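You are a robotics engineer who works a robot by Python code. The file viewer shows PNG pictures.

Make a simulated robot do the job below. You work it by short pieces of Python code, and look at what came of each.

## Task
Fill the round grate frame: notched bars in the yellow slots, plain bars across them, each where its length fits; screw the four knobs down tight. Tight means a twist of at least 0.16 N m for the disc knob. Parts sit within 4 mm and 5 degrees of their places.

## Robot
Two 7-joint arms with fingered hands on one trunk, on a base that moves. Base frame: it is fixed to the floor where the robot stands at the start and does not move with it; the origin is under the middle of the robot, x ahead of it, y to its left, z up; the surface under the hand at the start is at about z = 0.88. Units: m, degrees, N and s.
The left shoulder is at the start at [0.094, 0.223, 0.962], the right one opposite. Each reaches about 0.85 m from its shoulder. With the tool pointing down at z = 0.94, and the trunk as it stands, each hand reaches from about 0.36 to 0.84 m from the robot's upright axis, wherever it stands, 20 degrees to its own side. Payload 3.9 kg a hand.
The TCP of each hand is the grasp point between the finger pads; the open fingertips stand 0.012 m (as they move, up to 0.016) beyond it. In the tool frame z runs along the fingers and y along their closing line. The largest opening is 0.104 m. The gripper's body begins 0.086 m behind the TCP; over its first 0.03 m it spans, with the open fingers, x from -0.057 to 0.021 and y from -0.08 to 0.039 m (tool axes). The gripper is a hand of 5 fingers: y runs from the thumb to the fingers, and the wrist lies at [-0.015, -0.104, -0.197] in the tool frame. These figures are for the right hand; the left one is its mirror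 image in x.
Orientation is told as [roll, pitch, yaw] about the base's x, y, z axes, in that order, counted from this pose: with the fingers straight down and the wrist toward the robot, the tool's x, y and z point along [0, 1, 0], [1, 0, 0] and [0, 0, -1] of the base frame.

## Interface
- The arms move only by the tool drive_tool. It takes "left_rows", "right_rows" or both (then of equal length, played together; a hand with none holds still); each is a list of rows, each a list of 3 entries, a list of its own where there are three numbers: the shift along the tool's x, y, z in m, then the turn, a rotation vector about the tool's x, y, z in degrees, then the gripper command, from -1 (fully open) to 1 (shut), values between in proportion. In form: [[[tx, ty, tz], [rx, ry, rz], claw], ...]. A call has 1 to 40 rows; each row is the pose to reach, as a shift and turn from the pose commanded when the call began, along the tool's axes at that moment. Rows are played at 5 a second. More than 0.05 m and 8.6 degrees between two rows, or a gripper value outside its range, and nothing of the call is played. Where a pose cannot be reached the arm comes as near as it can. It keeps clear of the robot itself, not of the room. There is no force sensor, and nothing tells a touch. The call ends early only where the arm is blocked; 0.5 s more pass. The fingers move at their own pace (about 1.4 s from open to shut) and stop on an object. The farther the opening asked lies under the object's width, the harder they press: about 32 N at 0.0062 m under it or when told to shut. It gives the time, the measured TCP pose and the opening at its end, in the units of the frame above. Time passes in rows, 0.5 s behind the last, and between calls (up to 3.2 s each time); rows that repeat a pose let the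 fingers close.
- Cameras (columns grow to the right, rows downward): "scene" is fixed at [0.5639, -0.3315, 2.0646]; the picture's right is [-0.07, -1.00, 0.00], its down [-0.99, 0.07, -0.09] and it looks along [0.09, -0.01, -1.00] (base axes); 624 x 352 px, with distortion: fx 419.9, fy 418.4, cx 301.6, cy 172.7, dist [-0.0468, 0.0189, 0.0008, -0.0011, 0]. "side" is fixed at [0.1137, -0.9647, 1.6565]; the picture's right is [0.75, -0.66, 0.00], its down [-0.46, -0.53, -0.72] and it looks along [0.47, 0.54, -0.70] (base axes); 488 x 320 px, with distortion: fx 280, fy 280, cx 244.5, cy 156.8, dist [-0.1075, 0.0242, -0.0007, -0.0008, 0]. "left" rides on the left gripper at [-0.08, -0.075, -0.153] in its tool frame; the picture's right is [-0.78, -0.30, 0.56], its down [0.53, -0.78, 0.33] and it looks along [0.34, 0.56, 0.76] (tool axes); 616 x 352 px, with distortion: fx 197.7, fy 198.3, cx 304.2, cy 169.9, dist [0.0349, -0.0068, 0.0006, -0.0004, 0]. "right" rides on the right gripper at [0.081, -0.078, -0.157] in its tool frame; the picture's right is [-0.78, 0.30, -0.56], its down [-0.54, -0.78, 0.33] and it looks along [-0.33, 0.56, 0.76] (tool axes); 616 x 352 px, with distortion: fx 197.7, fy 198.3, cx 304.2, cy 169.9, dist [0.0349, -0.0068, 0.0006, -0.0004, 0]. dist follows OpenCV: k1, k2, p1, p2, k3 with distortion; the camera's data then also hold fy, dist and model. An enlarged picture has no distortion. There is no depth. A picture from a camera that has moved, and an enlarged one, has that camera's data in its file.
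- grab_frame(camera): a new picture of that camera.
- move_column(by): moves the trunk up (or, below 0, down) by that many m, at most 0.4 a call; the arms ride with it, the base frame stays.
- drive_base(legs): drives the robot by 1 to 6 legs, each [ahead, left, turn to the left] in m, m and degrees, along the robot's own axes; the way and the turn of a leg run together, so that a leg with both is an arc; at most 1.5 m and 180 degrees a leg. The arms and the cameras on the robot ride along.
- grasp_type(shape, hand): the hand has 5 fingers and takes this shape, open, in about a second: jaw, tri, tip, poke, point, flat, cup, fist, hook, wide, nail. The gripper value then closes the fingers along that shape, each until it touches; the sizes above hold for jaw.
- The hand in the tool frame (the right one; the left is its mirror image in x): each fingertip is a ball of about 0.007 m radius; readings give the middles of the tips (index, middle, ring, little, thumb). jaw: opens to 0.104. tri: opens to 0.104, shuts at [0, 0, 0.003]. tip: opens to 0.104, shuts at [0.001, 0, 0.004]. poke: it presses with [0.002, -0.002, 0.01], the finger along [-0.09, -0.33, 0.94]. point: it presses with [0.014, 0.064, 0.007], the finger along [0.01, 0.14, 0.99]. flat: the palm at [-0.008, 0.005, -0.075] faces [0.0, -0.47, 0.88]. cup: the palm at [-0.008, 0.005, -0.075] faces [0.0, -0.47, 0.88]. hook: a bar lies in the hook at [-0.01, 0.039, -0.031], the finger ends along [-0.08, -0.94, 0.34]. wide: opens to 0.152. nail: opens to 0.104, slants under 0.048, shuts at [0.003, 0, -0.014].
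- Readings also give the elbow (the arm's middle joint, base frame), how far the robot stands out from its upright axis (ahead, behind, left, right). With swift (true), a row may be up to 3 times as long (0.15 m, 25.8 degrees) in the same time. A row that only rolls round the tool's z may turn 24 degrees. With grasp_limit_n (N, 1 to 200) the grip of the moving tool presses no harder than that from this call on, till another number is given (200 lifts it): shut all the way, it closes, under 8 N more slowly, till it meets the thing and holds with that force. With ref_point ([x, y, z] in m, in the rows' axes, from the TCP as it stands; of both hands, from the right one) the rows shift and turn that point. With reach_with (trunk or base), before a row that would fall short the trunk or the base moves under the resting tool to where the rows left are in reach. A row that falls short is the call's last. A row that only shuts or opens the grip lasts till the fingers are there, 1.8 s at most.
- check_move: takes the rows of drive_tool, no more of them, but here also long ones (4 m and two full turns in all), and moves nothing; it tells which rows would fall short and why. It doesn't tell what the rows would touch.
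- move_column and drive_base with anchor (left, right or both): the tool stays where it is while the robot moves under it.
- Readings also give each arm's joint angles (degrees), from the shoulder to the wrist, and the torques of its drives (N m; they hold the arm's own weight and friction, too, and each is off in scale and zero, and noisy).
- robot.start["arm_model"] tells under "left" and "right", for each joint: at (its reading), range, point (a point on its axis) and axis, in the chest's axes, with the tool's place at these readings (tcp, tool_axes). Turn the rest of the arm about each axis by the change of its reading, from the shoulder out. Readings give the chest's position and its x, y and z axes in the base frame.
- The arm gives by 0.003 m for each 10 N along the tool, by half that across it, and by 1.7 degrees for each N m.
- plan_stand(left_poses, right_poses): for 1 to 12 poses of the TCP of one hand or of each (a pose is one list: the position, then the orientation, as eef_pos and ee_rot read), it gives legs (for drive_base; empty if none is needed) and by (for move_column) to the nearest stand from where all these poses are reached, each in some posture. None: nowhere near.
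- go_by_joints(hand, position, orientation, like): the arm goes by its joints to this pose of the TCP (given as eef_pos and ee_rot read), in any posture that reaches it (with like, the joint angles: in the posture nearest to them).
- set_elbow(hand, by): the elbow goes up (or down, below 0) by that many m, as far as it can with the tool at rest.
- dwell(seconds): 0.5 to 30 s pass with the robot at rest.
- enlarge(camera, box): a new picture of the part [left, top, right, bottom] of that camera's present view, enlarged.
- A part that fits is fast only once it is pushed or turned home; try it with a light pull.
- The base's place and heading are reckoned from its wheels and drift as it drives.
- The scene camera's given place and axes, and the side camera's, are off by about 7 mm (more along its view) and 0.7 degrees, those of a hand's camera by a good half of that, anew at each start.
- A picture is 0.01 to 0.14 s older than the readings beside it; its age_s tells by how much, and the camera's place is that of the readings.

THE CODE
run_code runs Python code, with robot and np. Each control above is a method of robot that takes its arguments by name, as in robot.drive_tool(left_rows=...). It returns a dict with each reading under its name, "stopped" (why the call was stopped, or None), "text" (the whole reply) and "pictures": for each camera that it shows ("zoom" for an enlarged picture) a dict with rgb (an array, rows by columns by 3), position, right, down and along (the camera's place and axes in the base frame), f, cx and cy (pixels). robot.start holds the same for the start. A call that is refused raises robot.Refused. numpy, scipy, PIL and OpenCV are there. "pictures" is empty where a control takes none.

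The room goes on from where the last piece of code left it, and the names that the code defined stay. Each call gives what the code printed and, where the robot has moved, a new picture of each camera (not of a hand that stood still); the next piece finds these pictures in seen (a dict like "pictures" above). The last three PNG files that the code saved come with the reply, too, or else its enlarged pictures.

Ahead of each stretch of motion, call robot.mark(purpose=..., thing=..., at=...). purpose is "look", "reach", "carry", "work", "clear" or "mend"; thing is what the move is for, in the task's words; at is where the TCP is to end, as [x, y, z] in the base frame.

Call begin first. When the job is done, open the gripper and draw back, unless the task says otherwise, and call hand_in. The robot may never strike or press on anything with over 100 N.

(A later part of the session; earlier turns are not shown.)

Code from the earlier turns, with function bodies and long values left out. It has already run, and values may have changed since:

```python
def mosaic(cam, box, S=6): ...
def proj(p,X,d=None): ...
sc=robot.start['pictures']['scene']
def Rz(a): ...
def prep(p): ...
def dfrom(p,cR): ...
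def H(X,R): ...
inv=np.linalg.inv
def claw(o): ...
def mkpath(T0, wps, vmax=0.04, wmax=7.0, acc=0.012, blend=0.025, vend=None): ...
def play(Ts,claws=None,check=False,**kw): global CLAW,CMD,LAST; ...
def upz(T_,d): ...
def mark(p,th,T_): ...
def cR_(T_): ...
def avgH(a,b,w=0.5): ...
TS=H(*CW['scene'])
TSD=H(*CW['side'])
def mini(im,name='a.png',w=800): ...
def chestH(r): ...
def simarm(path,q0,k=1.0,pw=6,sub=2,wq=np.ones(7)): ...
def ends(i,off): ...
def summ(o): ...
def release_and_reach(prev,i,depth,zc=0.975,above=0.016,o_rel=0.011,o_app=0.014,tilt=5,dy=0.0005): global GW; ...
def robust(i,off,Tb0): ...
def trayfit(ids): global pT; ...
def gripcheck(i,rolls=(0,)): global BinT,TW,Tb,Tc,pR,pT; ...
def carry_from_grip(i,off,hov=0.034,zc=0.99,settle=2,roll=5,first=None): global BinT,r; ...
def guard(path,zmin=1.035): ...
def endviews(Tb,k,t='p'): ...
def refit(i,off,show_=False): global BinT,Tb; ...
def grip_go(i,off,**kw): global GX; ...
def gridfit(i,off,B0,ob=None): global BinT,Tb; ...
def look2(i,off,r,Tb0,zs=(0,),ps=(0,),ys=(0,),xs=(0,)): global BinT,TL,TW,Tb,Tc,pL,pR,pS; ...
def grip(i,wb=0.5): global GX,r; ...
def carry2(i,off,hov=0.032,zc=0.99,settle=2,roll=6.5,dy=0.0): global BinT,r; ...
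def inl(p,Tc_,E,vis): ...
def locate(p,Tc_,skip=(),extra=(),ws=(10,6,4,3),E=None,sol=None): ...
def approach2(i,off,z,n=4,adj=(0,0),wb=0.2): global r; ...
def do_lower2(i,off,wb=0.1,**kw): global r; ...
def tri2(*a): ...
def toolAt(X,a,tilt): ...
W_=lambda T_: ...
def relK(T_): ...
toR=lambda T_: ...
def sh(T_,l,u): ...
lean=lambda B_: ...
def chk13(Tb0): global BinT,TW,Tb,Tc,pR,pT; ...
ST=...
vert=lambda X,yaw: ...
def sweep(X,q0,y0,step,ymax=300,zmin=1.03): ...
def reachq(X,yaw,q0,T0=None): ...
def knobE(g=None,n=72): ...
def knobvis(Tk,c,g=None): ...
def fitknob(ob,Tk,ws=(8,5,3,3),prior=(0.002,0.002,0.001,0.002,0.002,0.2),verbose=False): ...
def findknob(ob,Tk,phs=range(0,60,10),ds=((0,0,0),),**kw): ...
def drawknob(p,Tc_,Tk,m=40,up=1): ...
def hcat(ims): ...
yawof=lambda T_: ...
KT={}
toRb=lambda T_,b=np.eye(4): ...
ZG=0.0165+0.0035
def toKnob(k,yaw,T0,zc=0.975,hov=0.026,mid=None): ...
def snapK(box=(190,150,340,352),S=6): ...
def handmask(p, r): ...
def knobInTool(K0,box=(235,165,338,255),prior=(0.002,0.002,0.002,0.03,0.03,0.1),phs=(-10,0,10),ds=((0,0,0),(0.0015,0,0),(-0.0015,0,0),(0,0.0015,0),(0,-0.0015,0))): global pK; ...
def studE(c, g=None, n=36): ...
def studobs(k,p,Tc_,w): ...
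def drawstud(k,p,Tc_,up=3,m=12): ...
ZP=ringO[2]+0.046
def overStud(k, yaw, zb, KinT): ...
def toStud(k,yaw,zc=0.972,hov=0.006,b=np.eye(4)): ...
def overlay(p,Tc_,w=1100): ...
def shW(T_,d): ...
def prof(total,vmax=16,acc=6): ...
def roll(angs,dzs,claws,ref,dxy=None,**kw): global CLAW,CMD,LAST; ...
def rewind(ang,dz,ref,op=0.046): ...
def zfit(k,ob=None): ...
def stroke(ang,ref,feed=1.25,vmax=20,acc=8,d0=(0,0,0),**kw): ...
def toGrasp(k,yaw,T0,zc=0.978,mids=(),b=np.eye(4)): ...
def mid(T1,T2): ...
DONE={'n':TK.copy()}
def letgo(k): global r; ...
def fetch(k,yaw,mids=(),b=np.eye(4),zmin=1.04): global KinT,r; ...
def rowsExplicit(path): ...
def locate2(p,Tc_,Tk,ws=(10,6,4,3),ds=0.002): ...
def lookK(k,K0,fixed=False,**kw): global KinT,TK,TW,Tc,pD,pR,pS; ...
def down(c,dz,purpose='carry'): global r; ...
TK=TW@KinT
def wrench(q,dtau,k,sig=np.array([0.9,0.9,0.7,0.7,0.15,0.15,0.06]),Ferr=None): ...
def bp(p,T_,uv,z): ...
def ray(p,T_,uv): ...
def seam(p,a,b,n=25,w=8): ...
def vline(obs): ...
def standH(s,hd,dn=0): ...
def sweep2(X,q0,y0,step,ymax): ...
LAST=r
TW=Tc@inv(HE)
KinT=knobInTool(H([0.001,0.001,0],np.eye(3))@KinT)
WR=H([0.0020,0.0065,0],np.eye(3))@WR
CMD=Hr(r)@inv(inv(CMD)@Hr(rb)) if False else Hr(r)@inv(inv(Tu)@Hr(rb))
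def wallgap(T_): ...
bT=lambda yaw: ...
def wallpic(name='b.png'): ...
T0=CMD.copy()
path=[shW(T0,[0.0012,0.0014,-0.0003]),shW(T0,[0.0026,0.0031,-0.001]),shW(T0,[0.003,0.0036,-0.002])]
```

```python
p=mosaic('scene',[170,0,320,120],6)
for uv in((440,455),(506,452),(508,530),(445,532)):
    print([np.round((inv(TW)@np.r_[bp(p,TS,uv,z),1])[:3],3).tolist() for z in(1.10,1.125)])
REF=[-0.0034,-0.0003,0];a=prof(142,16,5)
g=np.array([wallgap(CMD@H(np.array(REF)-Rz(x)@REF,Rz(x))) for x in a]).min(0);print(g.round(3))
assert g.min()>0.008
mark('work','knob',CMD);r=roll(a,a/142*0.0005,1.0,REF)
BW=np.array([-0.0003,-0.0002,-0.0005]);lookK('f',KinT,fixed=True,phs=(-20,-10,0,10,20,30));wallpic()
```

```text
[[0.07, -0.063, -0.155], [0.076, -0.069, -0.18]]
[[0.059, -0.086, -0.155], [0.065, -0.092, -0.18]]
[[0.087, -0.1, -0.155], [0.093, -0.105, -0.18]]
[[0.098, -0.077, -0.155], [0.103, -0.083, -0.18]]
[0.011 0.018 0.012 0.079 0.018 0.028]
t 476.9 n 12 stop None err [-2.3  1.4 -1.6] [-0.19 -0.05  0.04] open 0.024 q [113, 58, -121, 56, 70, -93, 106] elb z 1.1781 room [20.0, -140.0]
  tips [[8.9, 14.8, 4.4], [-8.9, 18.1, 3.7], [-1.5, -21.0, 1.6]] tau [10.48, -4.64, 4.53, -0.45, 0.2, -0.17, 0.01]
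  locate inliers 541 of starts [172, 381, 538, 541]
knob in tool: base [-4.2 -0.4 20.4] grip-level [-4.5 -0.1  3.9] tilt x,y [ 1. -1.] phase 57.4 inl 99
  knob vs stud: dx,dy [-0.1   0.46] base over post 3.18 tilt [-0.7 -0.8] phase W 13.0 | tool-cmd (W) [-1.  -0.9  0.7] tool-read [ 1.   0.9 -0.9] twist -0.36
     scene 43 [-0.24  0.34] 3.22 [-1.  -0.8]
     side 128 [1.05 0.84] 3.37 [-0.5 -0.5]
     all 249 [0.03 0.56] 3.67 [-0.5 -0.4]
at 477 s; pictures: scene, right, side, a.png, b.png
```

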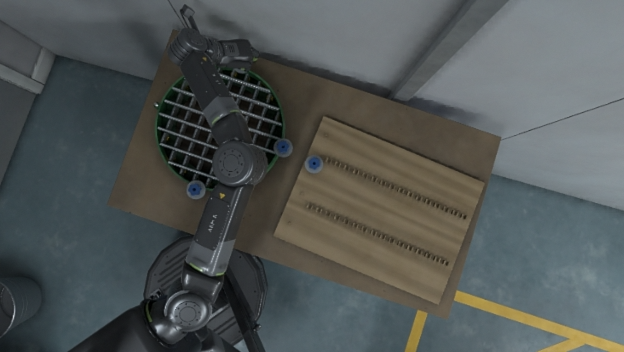

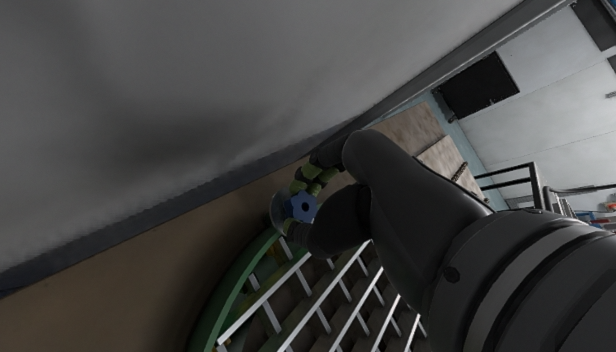

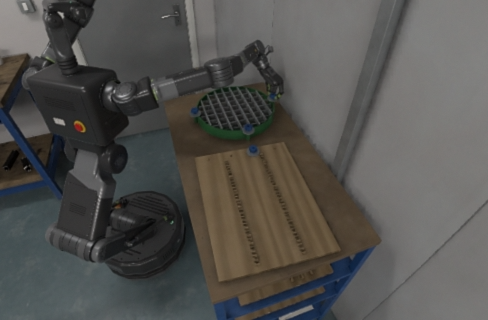

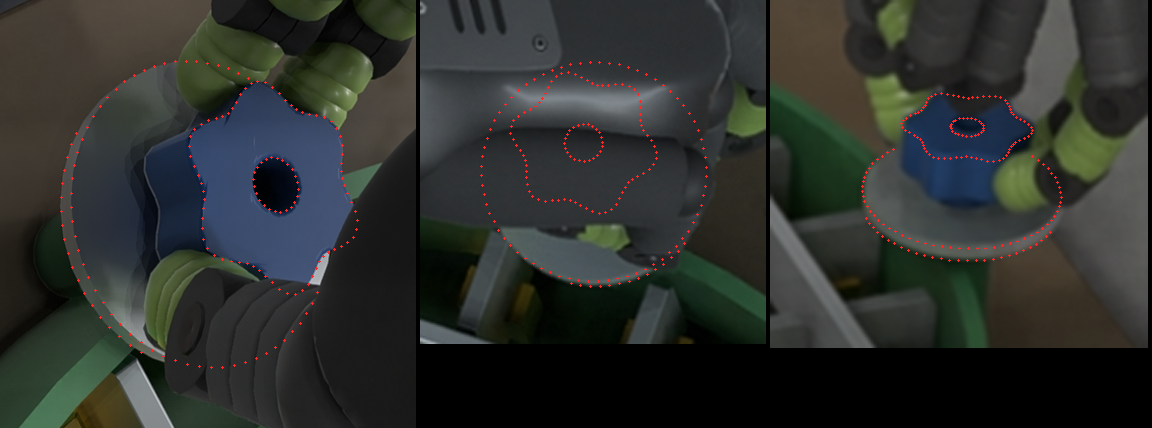

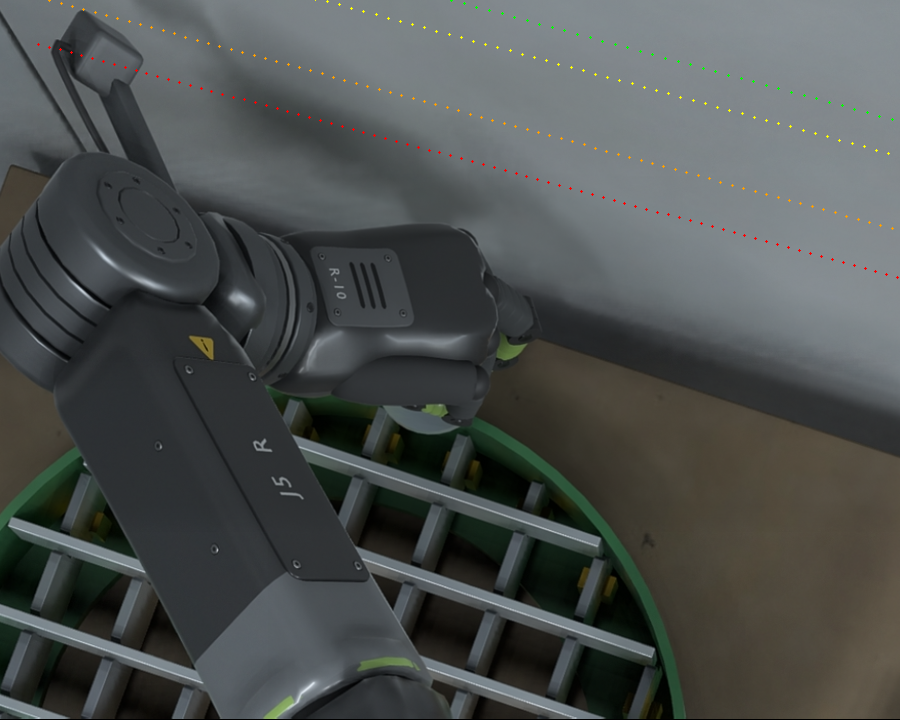

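```python
def recentre(k,ref,bias,zb):
    # shift of the ref point (tool axes) that puts it on the stud's axis, with the knob's base zb under the TCP
    X=(inv(WR@CMD)@np.r_[ST[k][:2]-np.array(bias[:2]),TK[2,3]-bias[2],1])[:3];return X-np.array([ref[0],ref[1],zb])
def rewind2(ang,d,ref,op=0.044):
    a=np.r_[0,prof(-ang,22,9)];s=np.minimum(1,(np.arange(len(a))+0.6)/2.6)
    return roll(a,s*d[2],claw(op),ref,dxy=s[:,None]*d[None,:2])
TURN={'f':141.0};PH={'f':yawof(TK)}
def count(k,nominal):
    dph=(PH[k]-yawof(TK)-nominal+30)%60-30;TURN[k]+=nominal+dph;PH[k]=yawof(TK);print('  >> turned %.1f of %.0f, total %.0f'%(nominal+dph,nominal,TURN[k]))
REF=[-0.0005,0.0005,0];bF=np.array([-0.0013,-0.001,-0.0003])
d=recentre('f',REF,bF,0.0197);print(d*1e3)
PHS=(-20,-10,0,10,20,30)
K0f=lambda:H([REF[0],REF[1],0.0197],np.diag([1.,-1,-1]))
mark('work','knob',CMD);r=rewind2(142,d,REF);r=stroke(142,REF,feed=1.25);lookK('f',K0f(),phs=PHS);count('f',142)
r=rewind2(142,np.zeros(3),REF);r=stroke(142,REF,feed=1.25);lookK('f',KinT,phs=PHS,fixed=True);count('f',142)
```

```text
[-3.4156 -0.363  -0.3162]
t 480.4 n 10 stop None err [ 0.6 -1.8  0.4] [0.32 0.25 0.14] open 0.043 q [103, 69, -102, 34, 129, -76, -71] elb z 1.1474 room [170.0, 0.0]
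  tips [[9.1, 28.1, 4.5], [-9.4, 28.4, 4.2], [-0.1, -29.7, 2.8]] tau [10.0, -1.82, 3.99, 0.34, 0.71, 0.4, 0.13]
t 483.9 n 11 stop None err [-2.7 -1.3  0.9] [ 0.01 -0.05  0.44] open 0.0239 q [108, 60, -112, 57, 66, -96, 106] elb z 1.1671 room [30.0, -150.0]
  tips [[8.7, 19.2, 4.3], [-9.3, 19.4, 2.7], [-0.4, -19.2, 3.0]] tau [10.76, -3.09, 4.5, -1.34, -0.57, -0.56, 0.07]
  locate inliers 542 of starts [217, 516, 537, 542]
knob in tool: base [-0.1  1.6 18.8] grip-level [-0.3  1.7  2.3] tilt x,y [ 0.5 -0.5] phase 17.0 inl 99
  knob vs stud: dx,dy [-0.16  0.48] base over post 2.9 tilt [-0.3 -0.5] phase W 52.8 | tool-cmd (W) [-1.9  0.5 -0.9] tool-read [ 1.  -0.3 -0. ] twist 0.23
  >> turned 140.2 of 142, total 281
t 487.4 n 10 stop None err [ 1.9  0.9 -0.8] [-0.08  0.35  0.34] open 0.0433 q [101, 68, -100, 33, 129, -76, -71] elb z 1.1503 room [170.0, 0.0]
  tips [[7.7, 29.3, 3.8], [-9.4, 28.7, 4.2], [0.1, -30.4, 3.1]] tau [9.33, -1.45, 3.8, 0.75, 0.71, 0.46, 0.12]
t 491.1 n 11 stop None err [-1.5  0.1  0.2] [-0.29 -0.15  0.24] open 0.0215 q [107, 60, -112, 57, 65, -96, 106] elb z 1.1669 room [30.0, -150.0]
  tips [[8.9, 18.0, 3.8], [-8.5, 18.4, 4.0], [0.1, -20.8, 2.9]] tau [12.81, -4.71, 5.77, -0.58, -0.68, 0.24, 0.12]
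  locate inliers 542 of starts [176, 532, 540, 542]
knob in tool: base [-0.4 -0.  18.9] grip-level [-0.5  0.3  2.4] tilt x,y [ 0.2 -1.2] phase 40.0 inl 97
  knob vs stud: dx,dy [-0.15  0.58] base over post 2.62 tilt [ 0.  -0.6] phase W 30.1 | tool-cmd (W) [-1.4 -0.7 -0.6] tool-read [ 0.1 -0.4 -0.5] twist -0.04
     scene 45 [-0.44  0.57] 2.71 [ 0.1 -0.7]
     side 127 [0.25 0.55] 2.71 [ 0.2 -0.5]
     all 257 [-0.13  0.64] 2.81 [ 0.2 -0.5]
  >> turned 142.7 of 142, total 424
at 491 s; pictures: scene, right, side, a.png
```

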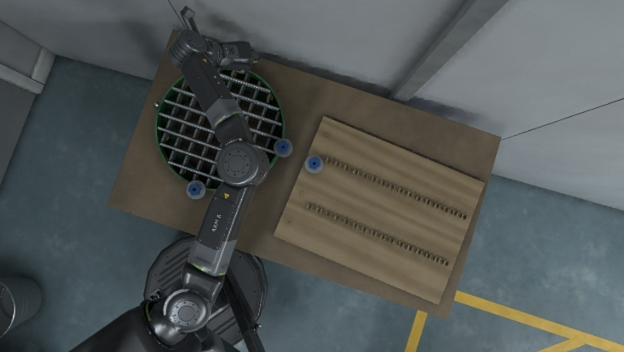

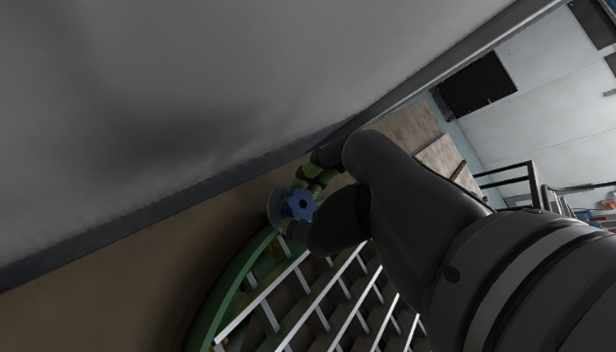

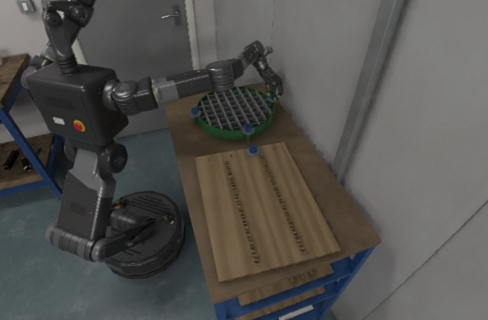

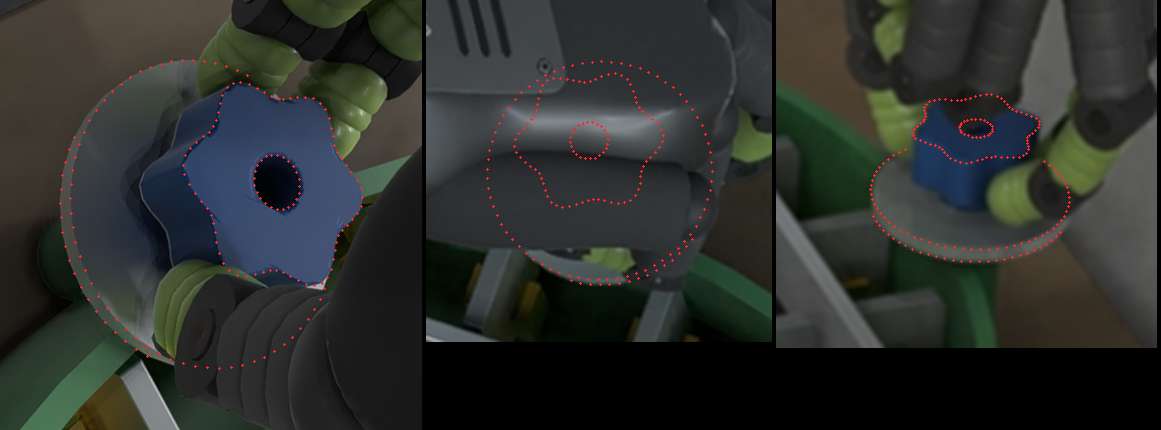

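```python
mark('work','knob',CMD)
for i in range(4):
    r=rewind2(142,np.array([0,0,-0.0004 if i==0 else 0]),REF);r=stroke(142,REF,feed=1.25);lookK('f',KinT,phs=PHS,fixed=(i==3));t0=TURN['f'];count('f',142)
    if r['stopped'] or TURN['f']-t0<132 or np.abs(KinT[:2,3]).max()>0.003: break
```

```text
t 494.5 n 10 stop None err [-0.5 -0.2 -0.9] [0.02 0.05 0.14] open 0.045 q [104, 68, -105, 33, 132, -76, -72] elb z 1.148 room [170.0, 0.0]
  tips [[9.1, 29.2, 3.6], [-9.4, 29.7, 4.0], [0.0, -30.5, 2.9]] tau [9.43, -2.49, 4.63, 0.44, 0.92, 0.3, 0.06]
t 497.8 n 11 stop None err [-1.2  0.5 -0.5] [-0.19 -0.15  0.14] open 0.024 q [108, 59, -114, 56, 66, -95, 106] elb z 1.17 room [30.0, -150.0]
  tips [[9.3, 17.8, 4.1], [-10.6, 18.4, 2.8], [-1.1, -20.9, 2.7]] tau [12.2, -4.76, 5.78, -0.42, -0.89, 0.84, 0.28]
  locate inliers 558 of starts [181, 546, 550, 558]
knob in tool: base [-0.   0.5 20.3] grip-level [-0.3  0.8  3.8] tilt x,y [ 1.  -1.1] phase 51.7 inl 97
  knob vs stud: dx,dy [-0.17  0.36] base over post 1.47 tilt [-0.6 -0.9] phase W 18.4 | tool-cmd (W) [-1.9 -0.6 -0.3] tool-read [-0.8  0.1 -0.9] twist -0.07
  >> turned 131.7 of 142, total 556
at 498 s; pictures: scene, side, a.png
```

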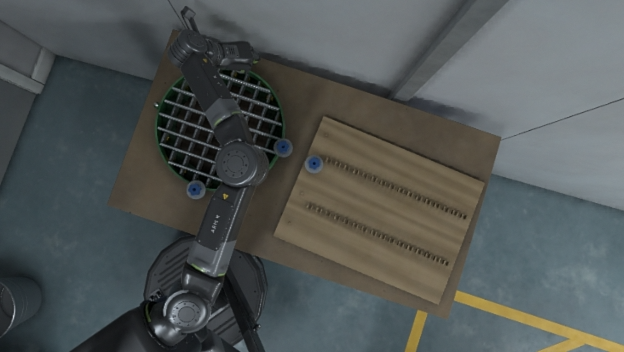

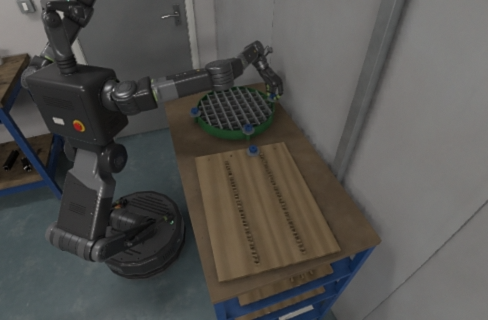

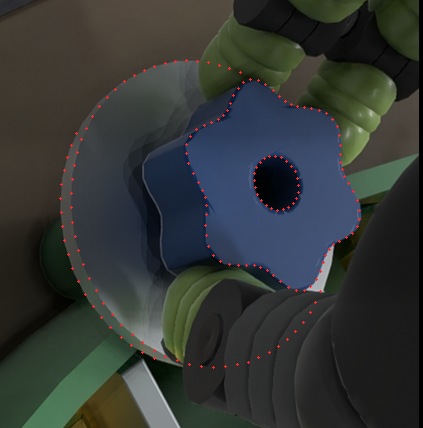

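```python
lookK('f',KinT,phs=PHS,fixed=True)
wrench(LAST['right_joint angles'],np.array(LAST['right_joint torques'])-np.array([12.81,-4.71,5.77,-0.58,-0.68,0.24,0.12]),'f');
```

```text
locate inliers 553 of starts [159, 545, 550, 553]
knob in tool: base [-0.   0.5 20.2] grip-level [-0.3  0.8  3.7] tilt x,y [ 0.9 -1.1] phase 51.7 inl 100
  knob vs stud: dx,dy [-0.17  0.4 ] base over post 1.55 tilt [-0.5 -0.8] phase W 18.4 | tool-cmd (W) [-1.9 -0.6 -0.3] tool-read [-0.8  0.1 -0.9] twist -0.08
     scene 46 [-0.55  0.4 ] 1.57 [-0.5 -0.8]
     side 127 [1.14 1.15] 1.78 [-0.4 -0.8]
     all 240 [-0.08  0.6 ] 2.14 [-0.2 -0.6]
  F [3.  0.9 1.8] M [-0.007  0.002  0.055] sd Mz 0.085 resid [-0.28  0.    0.08  0.39 -0.03 -0.01  0.  ]
at 498 s; pictures: a.png
```

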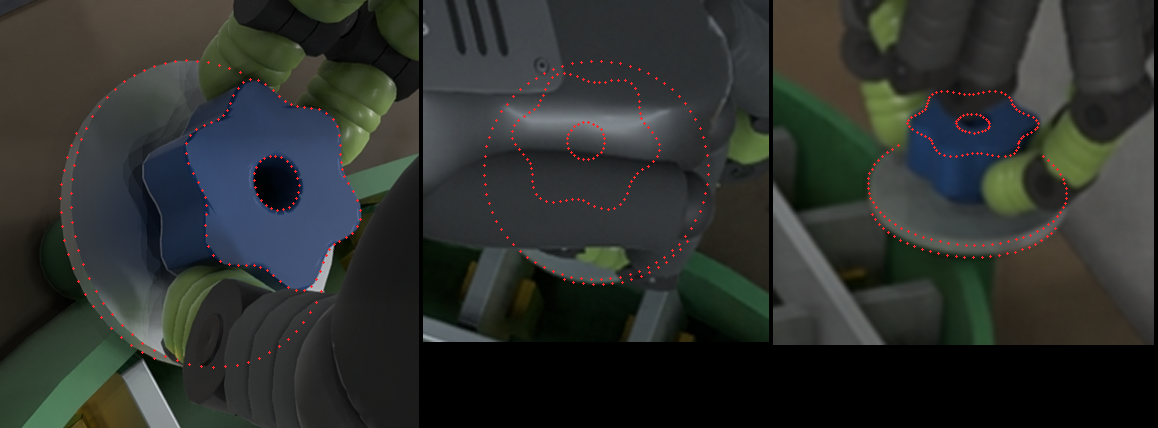

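```python
mark('work','knob',CMD)
for i in range(3):
    r=rewind2(142,np.zeros(3),REF);r=stroke(142,REF,feed=1.25);lookK('f',KinT,phs=PHS,fixed=True);t0=TURN['f'];count('f',142)
    if r['stopped'] or TURN['f']-t0<126 or np.abs(KinT[:2,3]).max()>0.003: break
```

```text
t 501.1 n 10 stop None err [ 0.6 -1.1 -0.4] [-0.18  0.45  0.04] open 0.0442 q [101, 68, -100, 34, 129, -76, -71] elb z 1.1457 room [170.0, 0.0]
  tips [[8.4, 29.9, 4.3], [-8.6, 28.9, 4.1], [-0.2, -31.1, 2.8]] tau [9.87, -1.26, 4.1, 0.27, 0.72, 0.37, 0.16]
t 504.6 n 11 stop None err [-2.4 -0.  -1. ] [-0.19  0.05  0.34] open 0.0226 q [106, 60, -108, 56, 64, -96, 105] elb z 1.1628 room [30.0, -140.0]
  tips [[8.6, 17.7, 4.1], [-9.6, 17.8, 3.8], [-0.8, -20.3, 2.7]] tau [9.96, -2.9, 4.33, 0.0, -0.05, 0.03, 0.1]
  locate inliers 543 of starts [204, 308, 534, 543]
knob in tool: base [-0.7  0.6 20.1] grip-level [-0.8  0.8  3.6] tilt x,y [ 0.7 -0.8] phase 12.0 inl 106
  knob vs stud: dx,dy [-0.12  0.48] base over post 1.46 tilt [-0.4 -0.5] phase W 57.9 | tool-cmd (W) [-1.3 -0.3 -0. ] tool-read [ 1.1  0.1 -1. ] twist 0.08
     scene 47 [-0.26  1.22] 1.56 [-0.5 -0.4]
     side 126 [0.54 0.61] 1.61 [-0.1 -0.2]
     all 258 [-0.09  0.58] 1.79 [-0.2 -0.3]
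  >> turned 140.5 of 142, total 696
t 508.0 n 10 stop None err [ 0.6 -2.4 -1.2] [-0.08  0.35  0.34] open 0.0444 q [100, 69, -98, 34, 128, -76, -71] elb z 1.1454 room [170.0, 0.0]
  tips [[9.6, 30.0, 4.4], [-9.5, 29.2, 4.3], [0.0, -29.0, 2.9]] tau [9.86, -1.14, 4.22, 0.18, 0.78, 0.4, 0.09]
t 511.9 n 11 stop None err [-3.2  1.6 -1.5] [-0.09 -0.15  0.24] open 0.0248 q [106, 60, -109, 56, 64, -96, 106] elb z 1.1657 room [30.0, -140.0]
  tips [[9.0, 18.5, 4.2], [-9.1, 18.1, 2.9], [-1.0, -21.6, 2.7]] tau [11.57, -3.95, 5.44, 0.02, -0.31, 0.34, 0.11]
  locate inliers 538 of starts [216, 296, 422, 538]
knob in tool: base [ 0.1  0.3 19.3] grip-level [-0.1  0.6  2.8] tilt x,y [ 0.9 -0.9] phase 33.0 inl 104
  knob vs stud: dx,dy [-0.2   0.49] base over post 0.8 tilt [-0.4 -0.7] phase W 36.9 | tool-cmd (W) [-2.  -0.7 -1. ] tool-read [ 0.9  1.5 -2.5] twist 0.1
     scene 44 [-0.63  1.09] 0.85 [-0.4 -0.7]
     side 122 [0.63 0.86] 0.94 [ 0.  -0.5]
     all 255 [-0.14  0.64] 1.21 [-0.2 -0.4]
  >> turned 141.0 of 142, total 837
t 515.3 n 10 stop None err [ 1.2 -2.3  1. ] [-0.08  0.45  0.04] open 0.0442 q [103, 68, -104, 33, 132, -76, -72] elb z 1.1468 room [170.0, 0.0]
  tips [[8.2, 30.1, 3.8], [-8.6, 29.2, 4.5], [-0.5, -30.0, 2.7]] tau [9.24, -2.43, 3.97, -0.22, 0.78, 0.35, 0.16]
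t 518.6 n 11 stop None err [-1.   1.2 -0. ] [-0.09  0.05  0.14] open 0.0239 q [109, 59, -114, 57, 67, -95, 106] elb z 1.1731 room [30.0, -140.0]
  tips [[8.9, 17.3, 3.4], [-9.9, 19.3, 4.5], [-1.2, -19.5, 2.9]] tau [11.85, -4.16, 5.51, -0.95, -0.71, 0.13, 0.12]
  locate inliers 522 of starts [215, 433, 519, 522]
knob in tool: base [-0.6  0.6 19.2] grip-level [-0.7  0.9  2.7] tilt x,y [ 0.4 -0.9] phase 47.6 inl 104
  knob vs stud: dx,dy [-0.22  0.4 ] base over post 0.25 tilt [-0.3 -0.7] phase W 22.4 | tool-cmd (W) [-1.5 -0.4 -1.1] tool-read [-0.6  0.9 -1.1] twist -0.06
     scene 40 [-0.68  0.4 ] 0.26 [-0.2 -0.8]
     side 127 [0.82 0.96] 0.38 [-0.  -0.6]
     all 258 [-0.14  0.6 ] 0.72 [ 0.  -0.6]
  >> turned 134.5 of 142, total 972
at 519 s; pictures: scene, side, a.png
```

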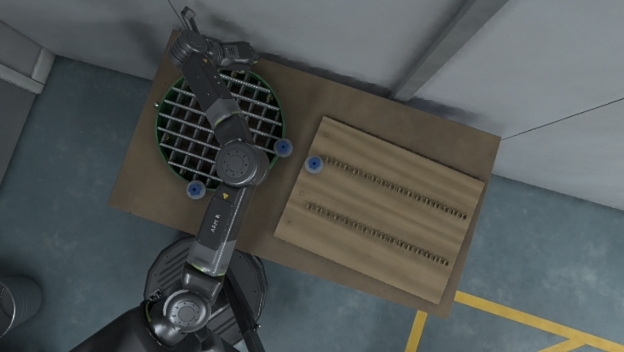

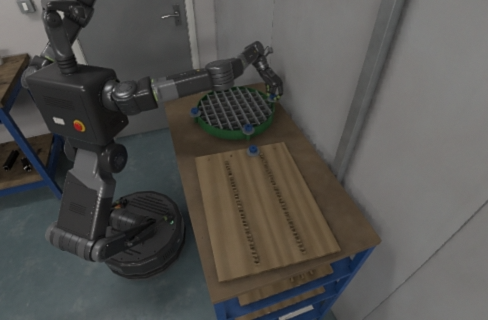

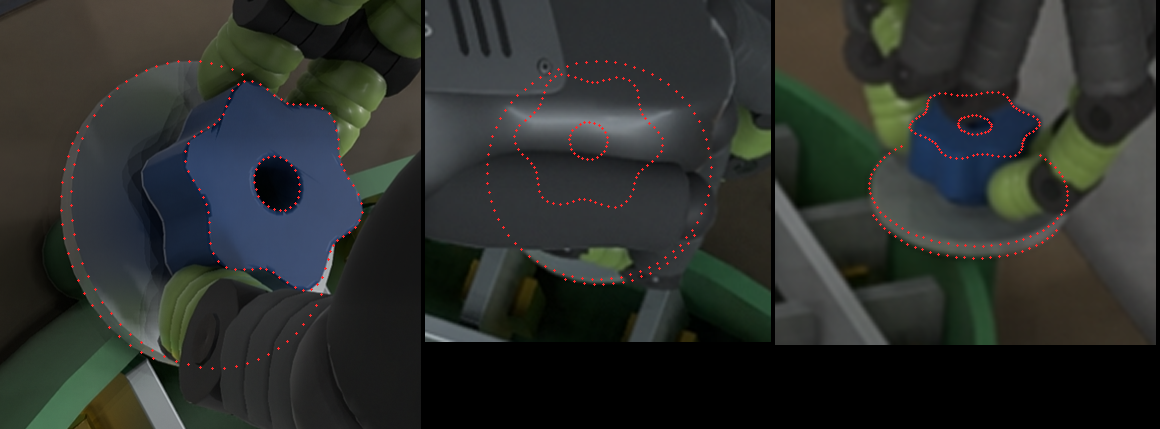

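```python
mark('work','knob',CMD);r=rewind2(142,np.array([0,0,-0.0003]),REF);r=stroke(130,REF,feed=1.1,vmax=16,acc=7,grasp_limit_n=25)
tauB=np.array(r['right_joint torques']);qB=r['right_joint angles']
lookK('f',KinT,phs=PHS,fixed=True,ds=((0,0,0),(0.002,0,0),(-0.002,0,0),(0.004,0,0),(-0.004,0,0)));count('f',112)
```

```text
t 522.0 n 10 stop None err [ 0.2 -0.6  0.1] [0.02 0.25 0.34] open 0.0447 q [101, 68, -102, 33, 131, -76, -72] elb z 1.1486 room [170.0, 0.0]
  tips [[9.0, 29.5, 3.9], [-9.0, 30.4, 3.9], [0.5, -30.0, 3.2]] tau [9.94, -1.66, 4.31, -0.27, 0.74, 0.3, 0.11]
t 525.7 n 11 stop None err [-1.5 -0.1 -0.3] [ 0.02  0.15 -0.16] open 0.0204 q [110, 64, -114, 65, 63, -89, 99] elb z 1.1729 room [40.0, -130.0]
  tips [[9.8, 17.1, 4.0], [-9.4, 18.8, 3.8], [-6.5, -18.5, 1.8]] tau [11.16, -4.16, 5.68, 0.24, -0.31, -0.06, 0.25]
  locate inliers 611 of starts [212, 573, 604, 611]
knob in tool: base [-0.7  0.6 19.8] grip-level [-0.9  0.9  3.3] tilt x,y [ 0.5 -0.8] phase 46.6 inl 95
  knob vs stud: dx,dy [-0.11  0.37] base over post 0.0 tilt [-0.2 -0.9] phase W 35.7 | tool-cmd (W) [-1.3 -0.4 -0.7] tool-read [ 0.1  0.1 -1. ] twist -0.33
     scene 47 [-0.36 -0.03] -0.03 [-0.1 -1.1]
     side 118 [0.88 0.98] 0.16 [ 0.1 -0.9]
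     all 221 [-0.11  0.55] 0.41 [ 0.1 -0.8]
  >> turned 106.7 of 112, total 1078
at 526 s; pictures: scene, right, side, a.png
```

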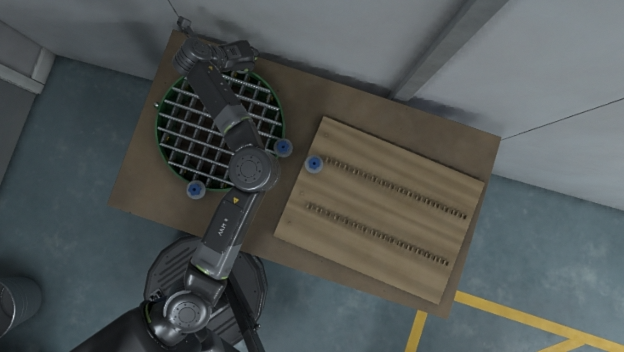

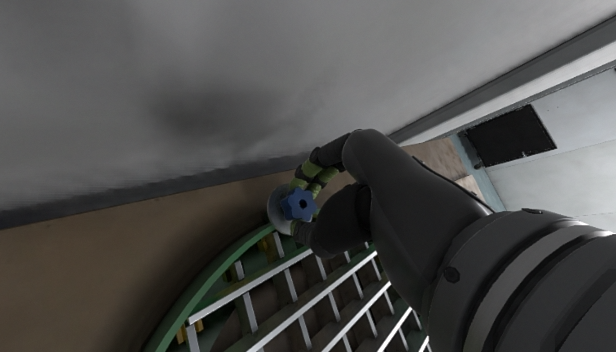

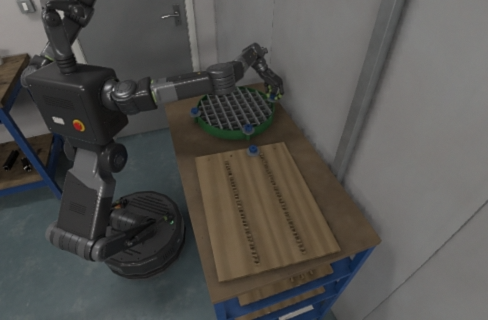

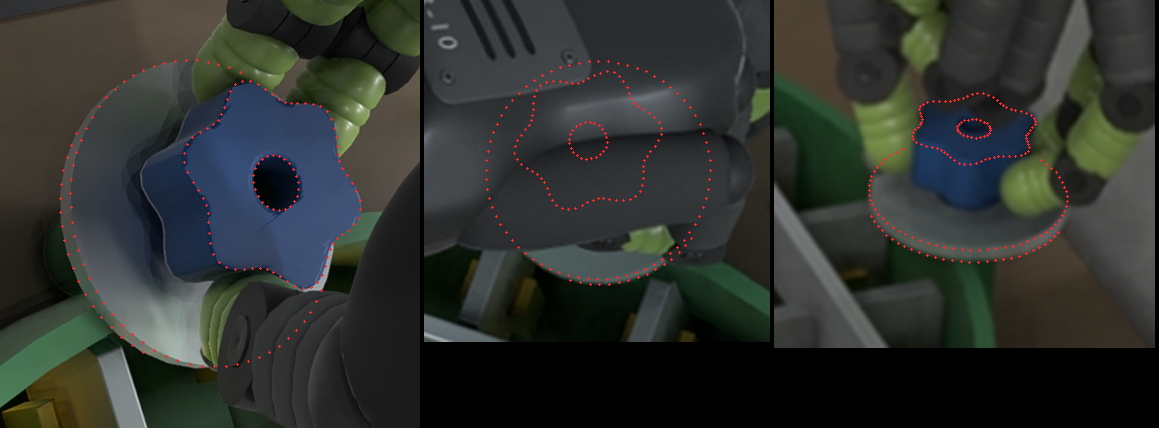

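```python
mark('work','knob',CMD);r=roll(np.array([4,7.]),[0,0],1.0,[-0.0007,0.006,0])
tauC=np.array(r['right_joint torques']);qC=r['right_joint angles']
lookK('f',KinT,phs=(-10,0,10),ds=((0,0,0),(0.002,0,0),(-0.002,0,0),(0.004,0,0),(-0.004,0,0)));count('f',3)
base_=np.mean([[10.76,-3.09,4.5,-1.34,-0.57,-0.56,0.07],[12.81,-4.71,5.77,-0.58,-0.68,0.24,0.12],[9.96,-2.9,4.33,0.0,-0.05,0.03,0.1],[11.57,-3.95,5.44,0.02,-0.31,0.34,0.11],[11.85,-4.16,5.51,-0.95,-0.71,0.13,0.12]],0)
print('against the free-running strokes');wrench(qB,tauB-base_,'f');wrench(qC,tauC-base_,'f');
```

```text
t 526.6 n 2 stop None err [-0.9 -0.9  0.2] [-0.08 -0.35 -0.26] open 0.0207 q [108, 61, -113, 60, 65, -93, 103] elb z 1.1716 room [30.0, -140.0]
  tips [[10.4, 17.2, 4.0], [-8.8, 19.0, 3.9], [4.2, -20.0, 2.2]] tau [11.52, -3.24, 5.32, -0.02, -0.15, -0.27, 0.28]
  locate inliers 574 of starts [302, 502, 570, 574]
knob in tool: base [-0.9  1.2 19.5] grip-level [-1.   1.4  3. ] tilt x,y [ 0.4 -0.8] phase 41.9 inl 92
  knob vs stud: dx,dy [-0.16  0.56] base over post 0.42 tilt [ 0.1 -0.7] phase W 33.6 | tool-cmd (W) [-1.8  0.2 -0.6] tool-read [-0.7 -0.5 -0.4] twist -0.47
  >> turned 2.2 of 3, total 1080
against the free-running strokes
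  F [-0.1 -1.3 -0.5] M [-0.012  0.     0.192] sd Mz 0.085 resid [-0.5   0.02  0.27  0.62 -0.05 -0.02  0.  ]
  F [-1.  -1.3 -0.2] M [0.003 0.005 0.277] sd Mz 0.085 resid [ 0.16  0.6   0.12  0.44 -0.    0.01  0.  ]
at 527 s; pictures: scene, right, side, a.png
```

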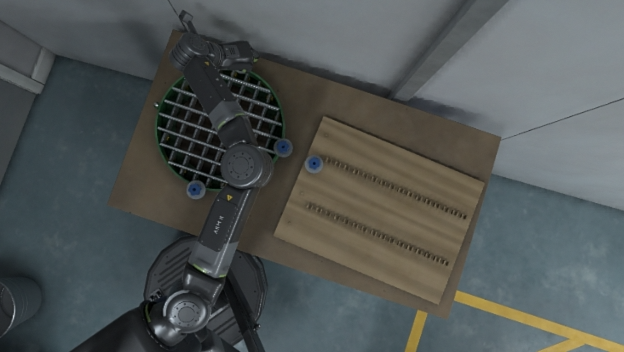

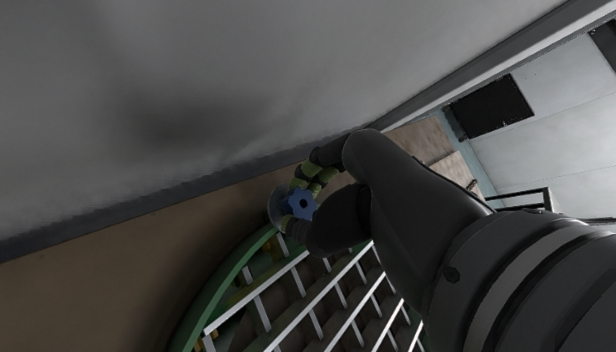

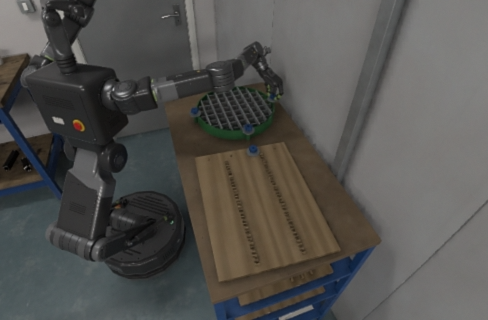

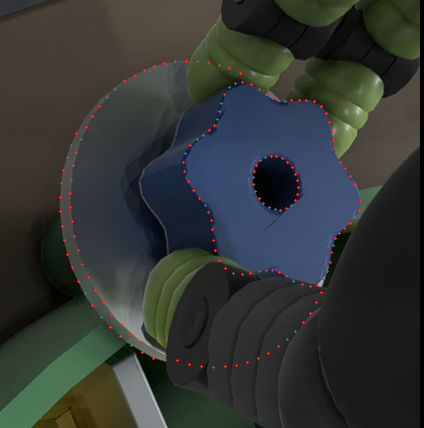

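```python
print(wallgap(CMD@H([0,0,0],Rz(8))).round(3))
mark('work','knob',CMD);r=roll(np.array([4.5,8.]),[0,0],1.0,[-0.0009,0.002,0])
tauD=np.array(r['right_joint torques']);qD=r['right_joint angles']
lookK('f',KinT,phs=(-10,0,10),ds=((0,0,0),(0.002,0,0),(-0.002,0,0),(0.004,0,0),(-0.004,0,0)));count('f',3)
wrench(qD,tauD-base_,'f');
```

```text
[0.051 0.039 0.098 0.09  0.014 0.079]
t 527.5 n 2 stop None err [1.3 6.8 1.1] [-0.19 -0.16  0.34] open 0.0116 q [109, 58, -117, 53, 69, -95, 107] elb z 1.1765 room [20.0, -150.0]
  tips [[7.9, 9.6, 3.4], [-8.7, 12.4, 2.7], [15.0, 5.2, -5.8]] tau [11.81, -8.72, 6.09, 4.05, 3.18, -2.01, -0.58]
  locate inliers 539 of starts [161, 531, 535, 539]
knob in tool: base [-0.9  2.4 19.7] grip-level [-1.6  1.2  3.3] tilt x,y [2.5 4.3] phase 54.3 inl 23
  knob vs stud: dx,dy [ 4.22 -7.24] base over post -1.11 tilt [-2.7  4.4] phase W 12.5 | tool-cmd (W) [ 2.3 -6.3 -1.9] tool-read [ 0.2  0.2 -0.8] twist 0.27
  >> turned 21.1 of 3, total 1102
  F [-14.1 -14.8  -2. ] M [ 0.003 -0.001  0.06 ] sd Mz 0.084 resid [ 0.88 -0.13 -0.9  -0.07  0.03  0.01 -0.  ]
at 528 s; pictures: scene, right, side, a.png
```

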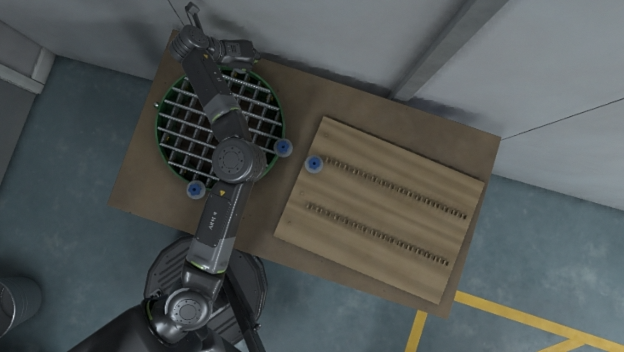

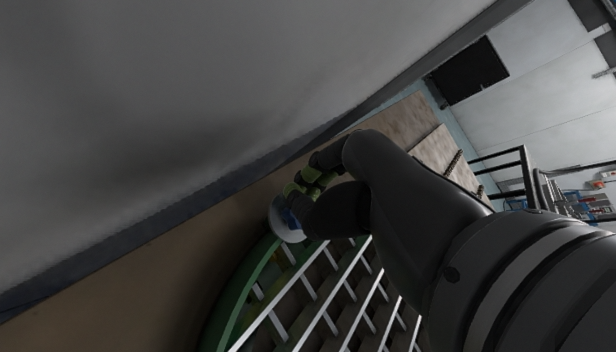

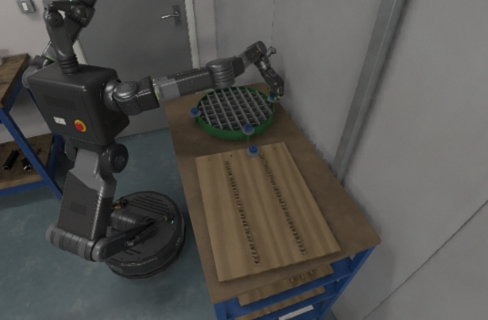

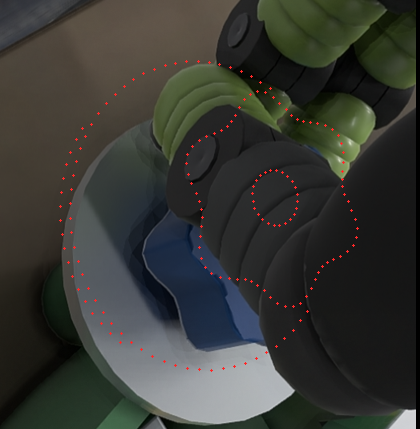

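```python
wallpic('c.png');T0=CMD.copy()
path=[T0@H([0.001,0.004,-0.002],np.eye(3)),T0@H([0.001,0.007,-0.007],np.eye(3)),T0@H([0.001,0.007,-0.013],np.eye(3)),T0@H([0.0,0.005,-0.019],Rz(-3)),T0@H([-0.003,0.002,-0.025],Rz(-8))]
print(np.array([wallgap(T_) for T_ in path]).min(0).round(3))
mark('clear','knob',path[-1]);r=play(path,[1,1,1,1,claw(0.03)]);print(r['right_fingertips'],r['right_joint torques'])
def checkKnob(k,ph0):
    uv=proj(sc,ST[k]+[0,0,0.05],dfrom(sc,cR_(TS)));x0=int(uv[0]-52);y0=int(uv[1]-29)
    pS=mosaic('scene',[x0,y0,x0+104,y0+58]);prep(pS);pD=mosaic('side',[185,78,290,148],6);prep(pD)
    T_,s_=findknob([(pS,TS,0.6),(pD,TSD,0.6)],H(np.r_[ST[k][:2],ZP+0.0004],Rz(ph0)),prior=(0.0005,0.0005,0.001,0.005,0.005,0.1))
    print(k,'fixed cams: inl',s_,'dxy',np.round((T_[:2,3]-ST[k][:2])*1e3,2),'height',round((T_[2,3]-ZP)*1e3,2),'tilt',np.round(np.degrees(T_[:2,2]),1),'phase',round(yawof(T_)%60,1))
    return T_,hcat([drawknob(pS,TS,T_,30,2),drawknob(pD,TSD,T_,30,3)])
T_,im=checkKnob('f',33.6);mini(im,'b.png',900)
lookK('f',inv(WR@CMD)@H(np.r_[ST['f'][:2]-bF[:2],ZP],Rz(33.6)),phs=PHS,box=(225,160,328,250))
```

```text
[0.045 0.035 0.092 0.085 0.01  0.075]
t 529.0 n 5 stop None err [-2.1 -1.3 -0.7] [ 0.22 -0.15  0.44] open 0.0241 q [114, 61, -116, 60, 66, -95, 102] elb z 1.1848
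[[0.0085, 0.0207, 0.0034], [-0.0092, 0.0195, 0.0036], [-0.0249, -0.0072, -0.0564], [-0.0359, -0.0075, -0.0631], [0.0031, -0.0202, 0.0017]] [11.5, -4.39, 5.15, -0.28, -0.64, 0.07, 0.06]
f fixed cams: inl 180 dxy [-0.59 -0.44] height 1.08 tilt [0.6 0.1] phase 35.7
  locate inliers 773 of starts [359, 760, 764, 773]
knob in tool: base [ 1.8  0.  45.8] grip-level [ 1.5  0.1 29.3] tilt x,y [ 0.8 -0.3] phase 41.1 inl 116
  knob vs stud: dx,dy [-0.03  0.38] base over post 0.14 tilt [-0.4 -0.5] phase W 33.8 | tool-cmd (W) [-1.4  0.5  0.4] tool-read [ 0.9 -0.2 -0.3] twist 0.12
at 529 s; pictures: scene, right, side, c.png, b.png, a.png
```

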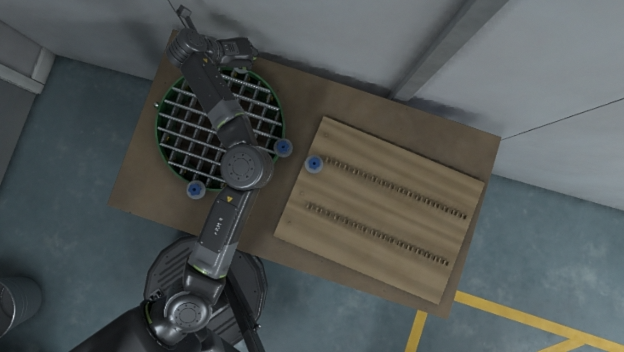

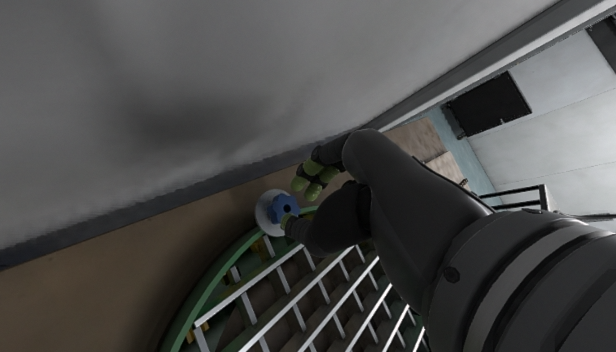

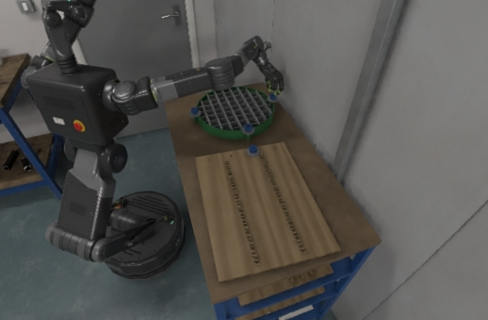

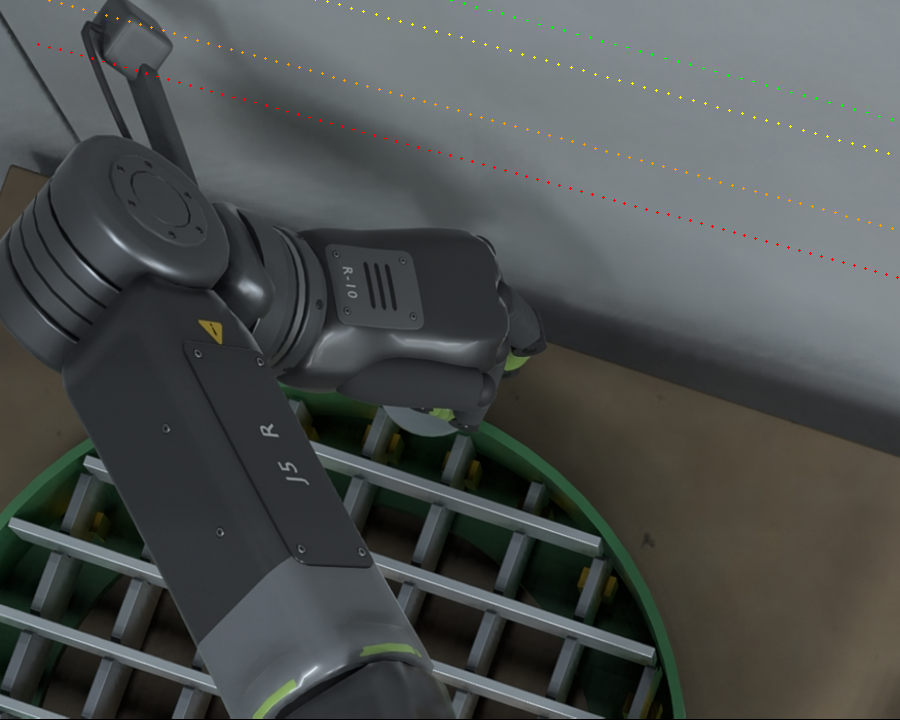

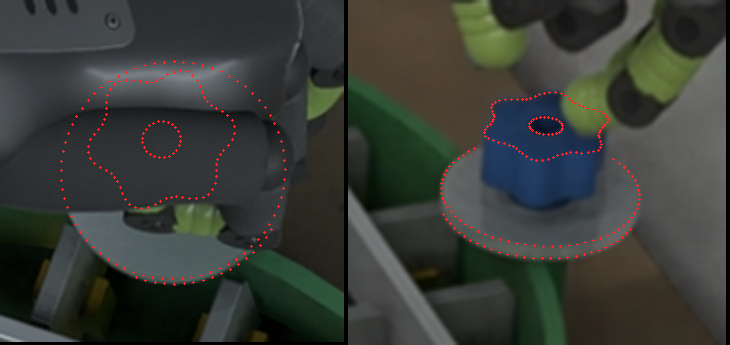

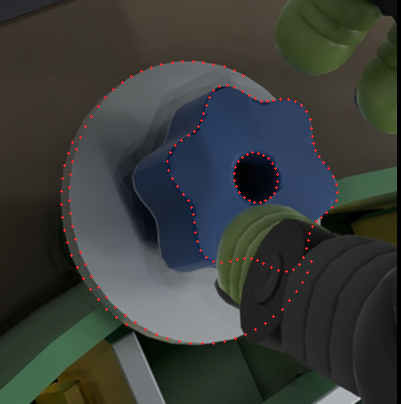

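```python
DONE['f']=TK.copy();CH=chestH(LAST)
def toGrasp2(k,yaw,T0,zc=0.98,b=np.eye(4)):
    Tg=toRb(vert(KT[k][:3,3]+[0,0,ZG-0.0005],yaw),b);T2=Tg.copy();T2[2,3]=zc
    T1=avgH(T0,T2,0.12);T1[2,3]=zc+0.002
    return mkpath(T0,[T1,T2,Tg],blend=[(0.03,0.05),(0.05,0.035)],vmax=0.042,acc=0.010,wmax=8.0)
for yaw in(32.7,92.7):
    path=toGrasp2('K3',yaw,CMD);o=simarm(path,LAST['right_joint angles'],1,6);print(yaw,summ(o),np.array([wallgap(T_) for T_ in path]).min(0).round(3))
    for y2 in(160,175,190,205):
        Ts_=toRb(vert(np.r_[ST['l'][:2],0.942],y2));p2=mkpath(path[-1],[upz(path[-1],0.075),upz(Ts_,0.04),Ts_],wmax=7.5);o2=simarm(p2,o[-1][0],1,6)
        st=[Ts_@H([0,0,0],Rz(x)) for x in prof(280,40,40)]
        tx=robot.check_move(right_rows=rowsExplicit(path[1::3]+path[-1:]+p2[1::2]+p2[-1:]+st))['text'];print('   ',y2,summ(o2),len(path[1::3]+p2[1::2])+2,tx.split('\n')[0][:170])
```

```text
32.7 n19 minelb 0.999 err 0.0000 marg 10 j6 81 [130, 137, -94, 97, 91, -86, -42] [0.046 0.037 0.094 0.102 0.038 0.096]
    160 n23 minelb 1.003 err 0.0019 marg 0 j6 86 [100, 35, -110, 28, 133, -113, -133] 19 every row is in reach
    175 n25 minelb 1.003 err 0.0306 marg 0 j6 86 [100, 28, -118, 20, 132, -115, -151] 20 right hand would fall short: row 18, 19, 20 (row 18: joint 6 at its end (1 is at the shoulder); short by 0.004 m and 1.0 degrees; another posture of the arm reaches the l
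    190 n27 minelb 1.003 err 0.0427 marg 0 j6 86 [100, 24, -125, 18, 130, -115, -167] 21 right hand would fall short: row 19, 20, 21, 22 (row 19: joint 3, 6 at its end (1 is at the shoulder); short by 0.016 m and 5.0 degrees; another posture of the arm reache
    205 n29 minelb 1.003 err 0.0339 marg 0 j6 86 [103, 25, -128, 26, 126, -115, -172] 22 right hand would fall short: row 20, 21, 22, 23 (row 20: joint 3, 6 at its end (1 is at the shoulder); short by 0.02 m and 7.0 degrees; another posture of the arm reaches
92.7 n27 minelb 1.054 err 0.0022 marg 0 j6 75 [124, 118, -101, 72, 109, -109, -99] [0.045 0.036 0.093 0.101 0.037 0.095]
    160 n18 minelb 1.064 err 0.0059 marg 0 j6 105 [99, 35, -104, 28, 128, -114, -132] 20 every row is in reach
    175 n18 minelb 1.064 err 0.0326 marg 0 j6 109 [99, 28, -113, 20, 128, -115, -150] 20 right hand would fall short: row 18 (row 18: joint 3, 6 at its end (1 is at the shoulder); short by 0.011 m and 2.0 degrees; another posture of the arm reaches the last p
    190 n19 minelb 1.064 err 0.0433 marg 0 j6 110 [100, 24, -122, 18, 127, -115, -167] 20 right hand would fall short: row 18, 19, 20, 21 (row 18: joint 3, 6 at its end (1 is at the shoulder); short by 0.01 m and 2.0 degrees; another posture of the arm reaches
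    205 n21 minelb 1.064 err 0.0332 marg 0 j6 110 [103, 25, -126, 26, 124, -115, -172] 21 right hand would fall short: row 15, 19, 20, 21, 22 (row 15: joint 6 at its end (1 is at the shoulder); short by 0.026 m and 6.0 degrees; another posture of the arm reach
at 529 s; pictures: scene, side
```

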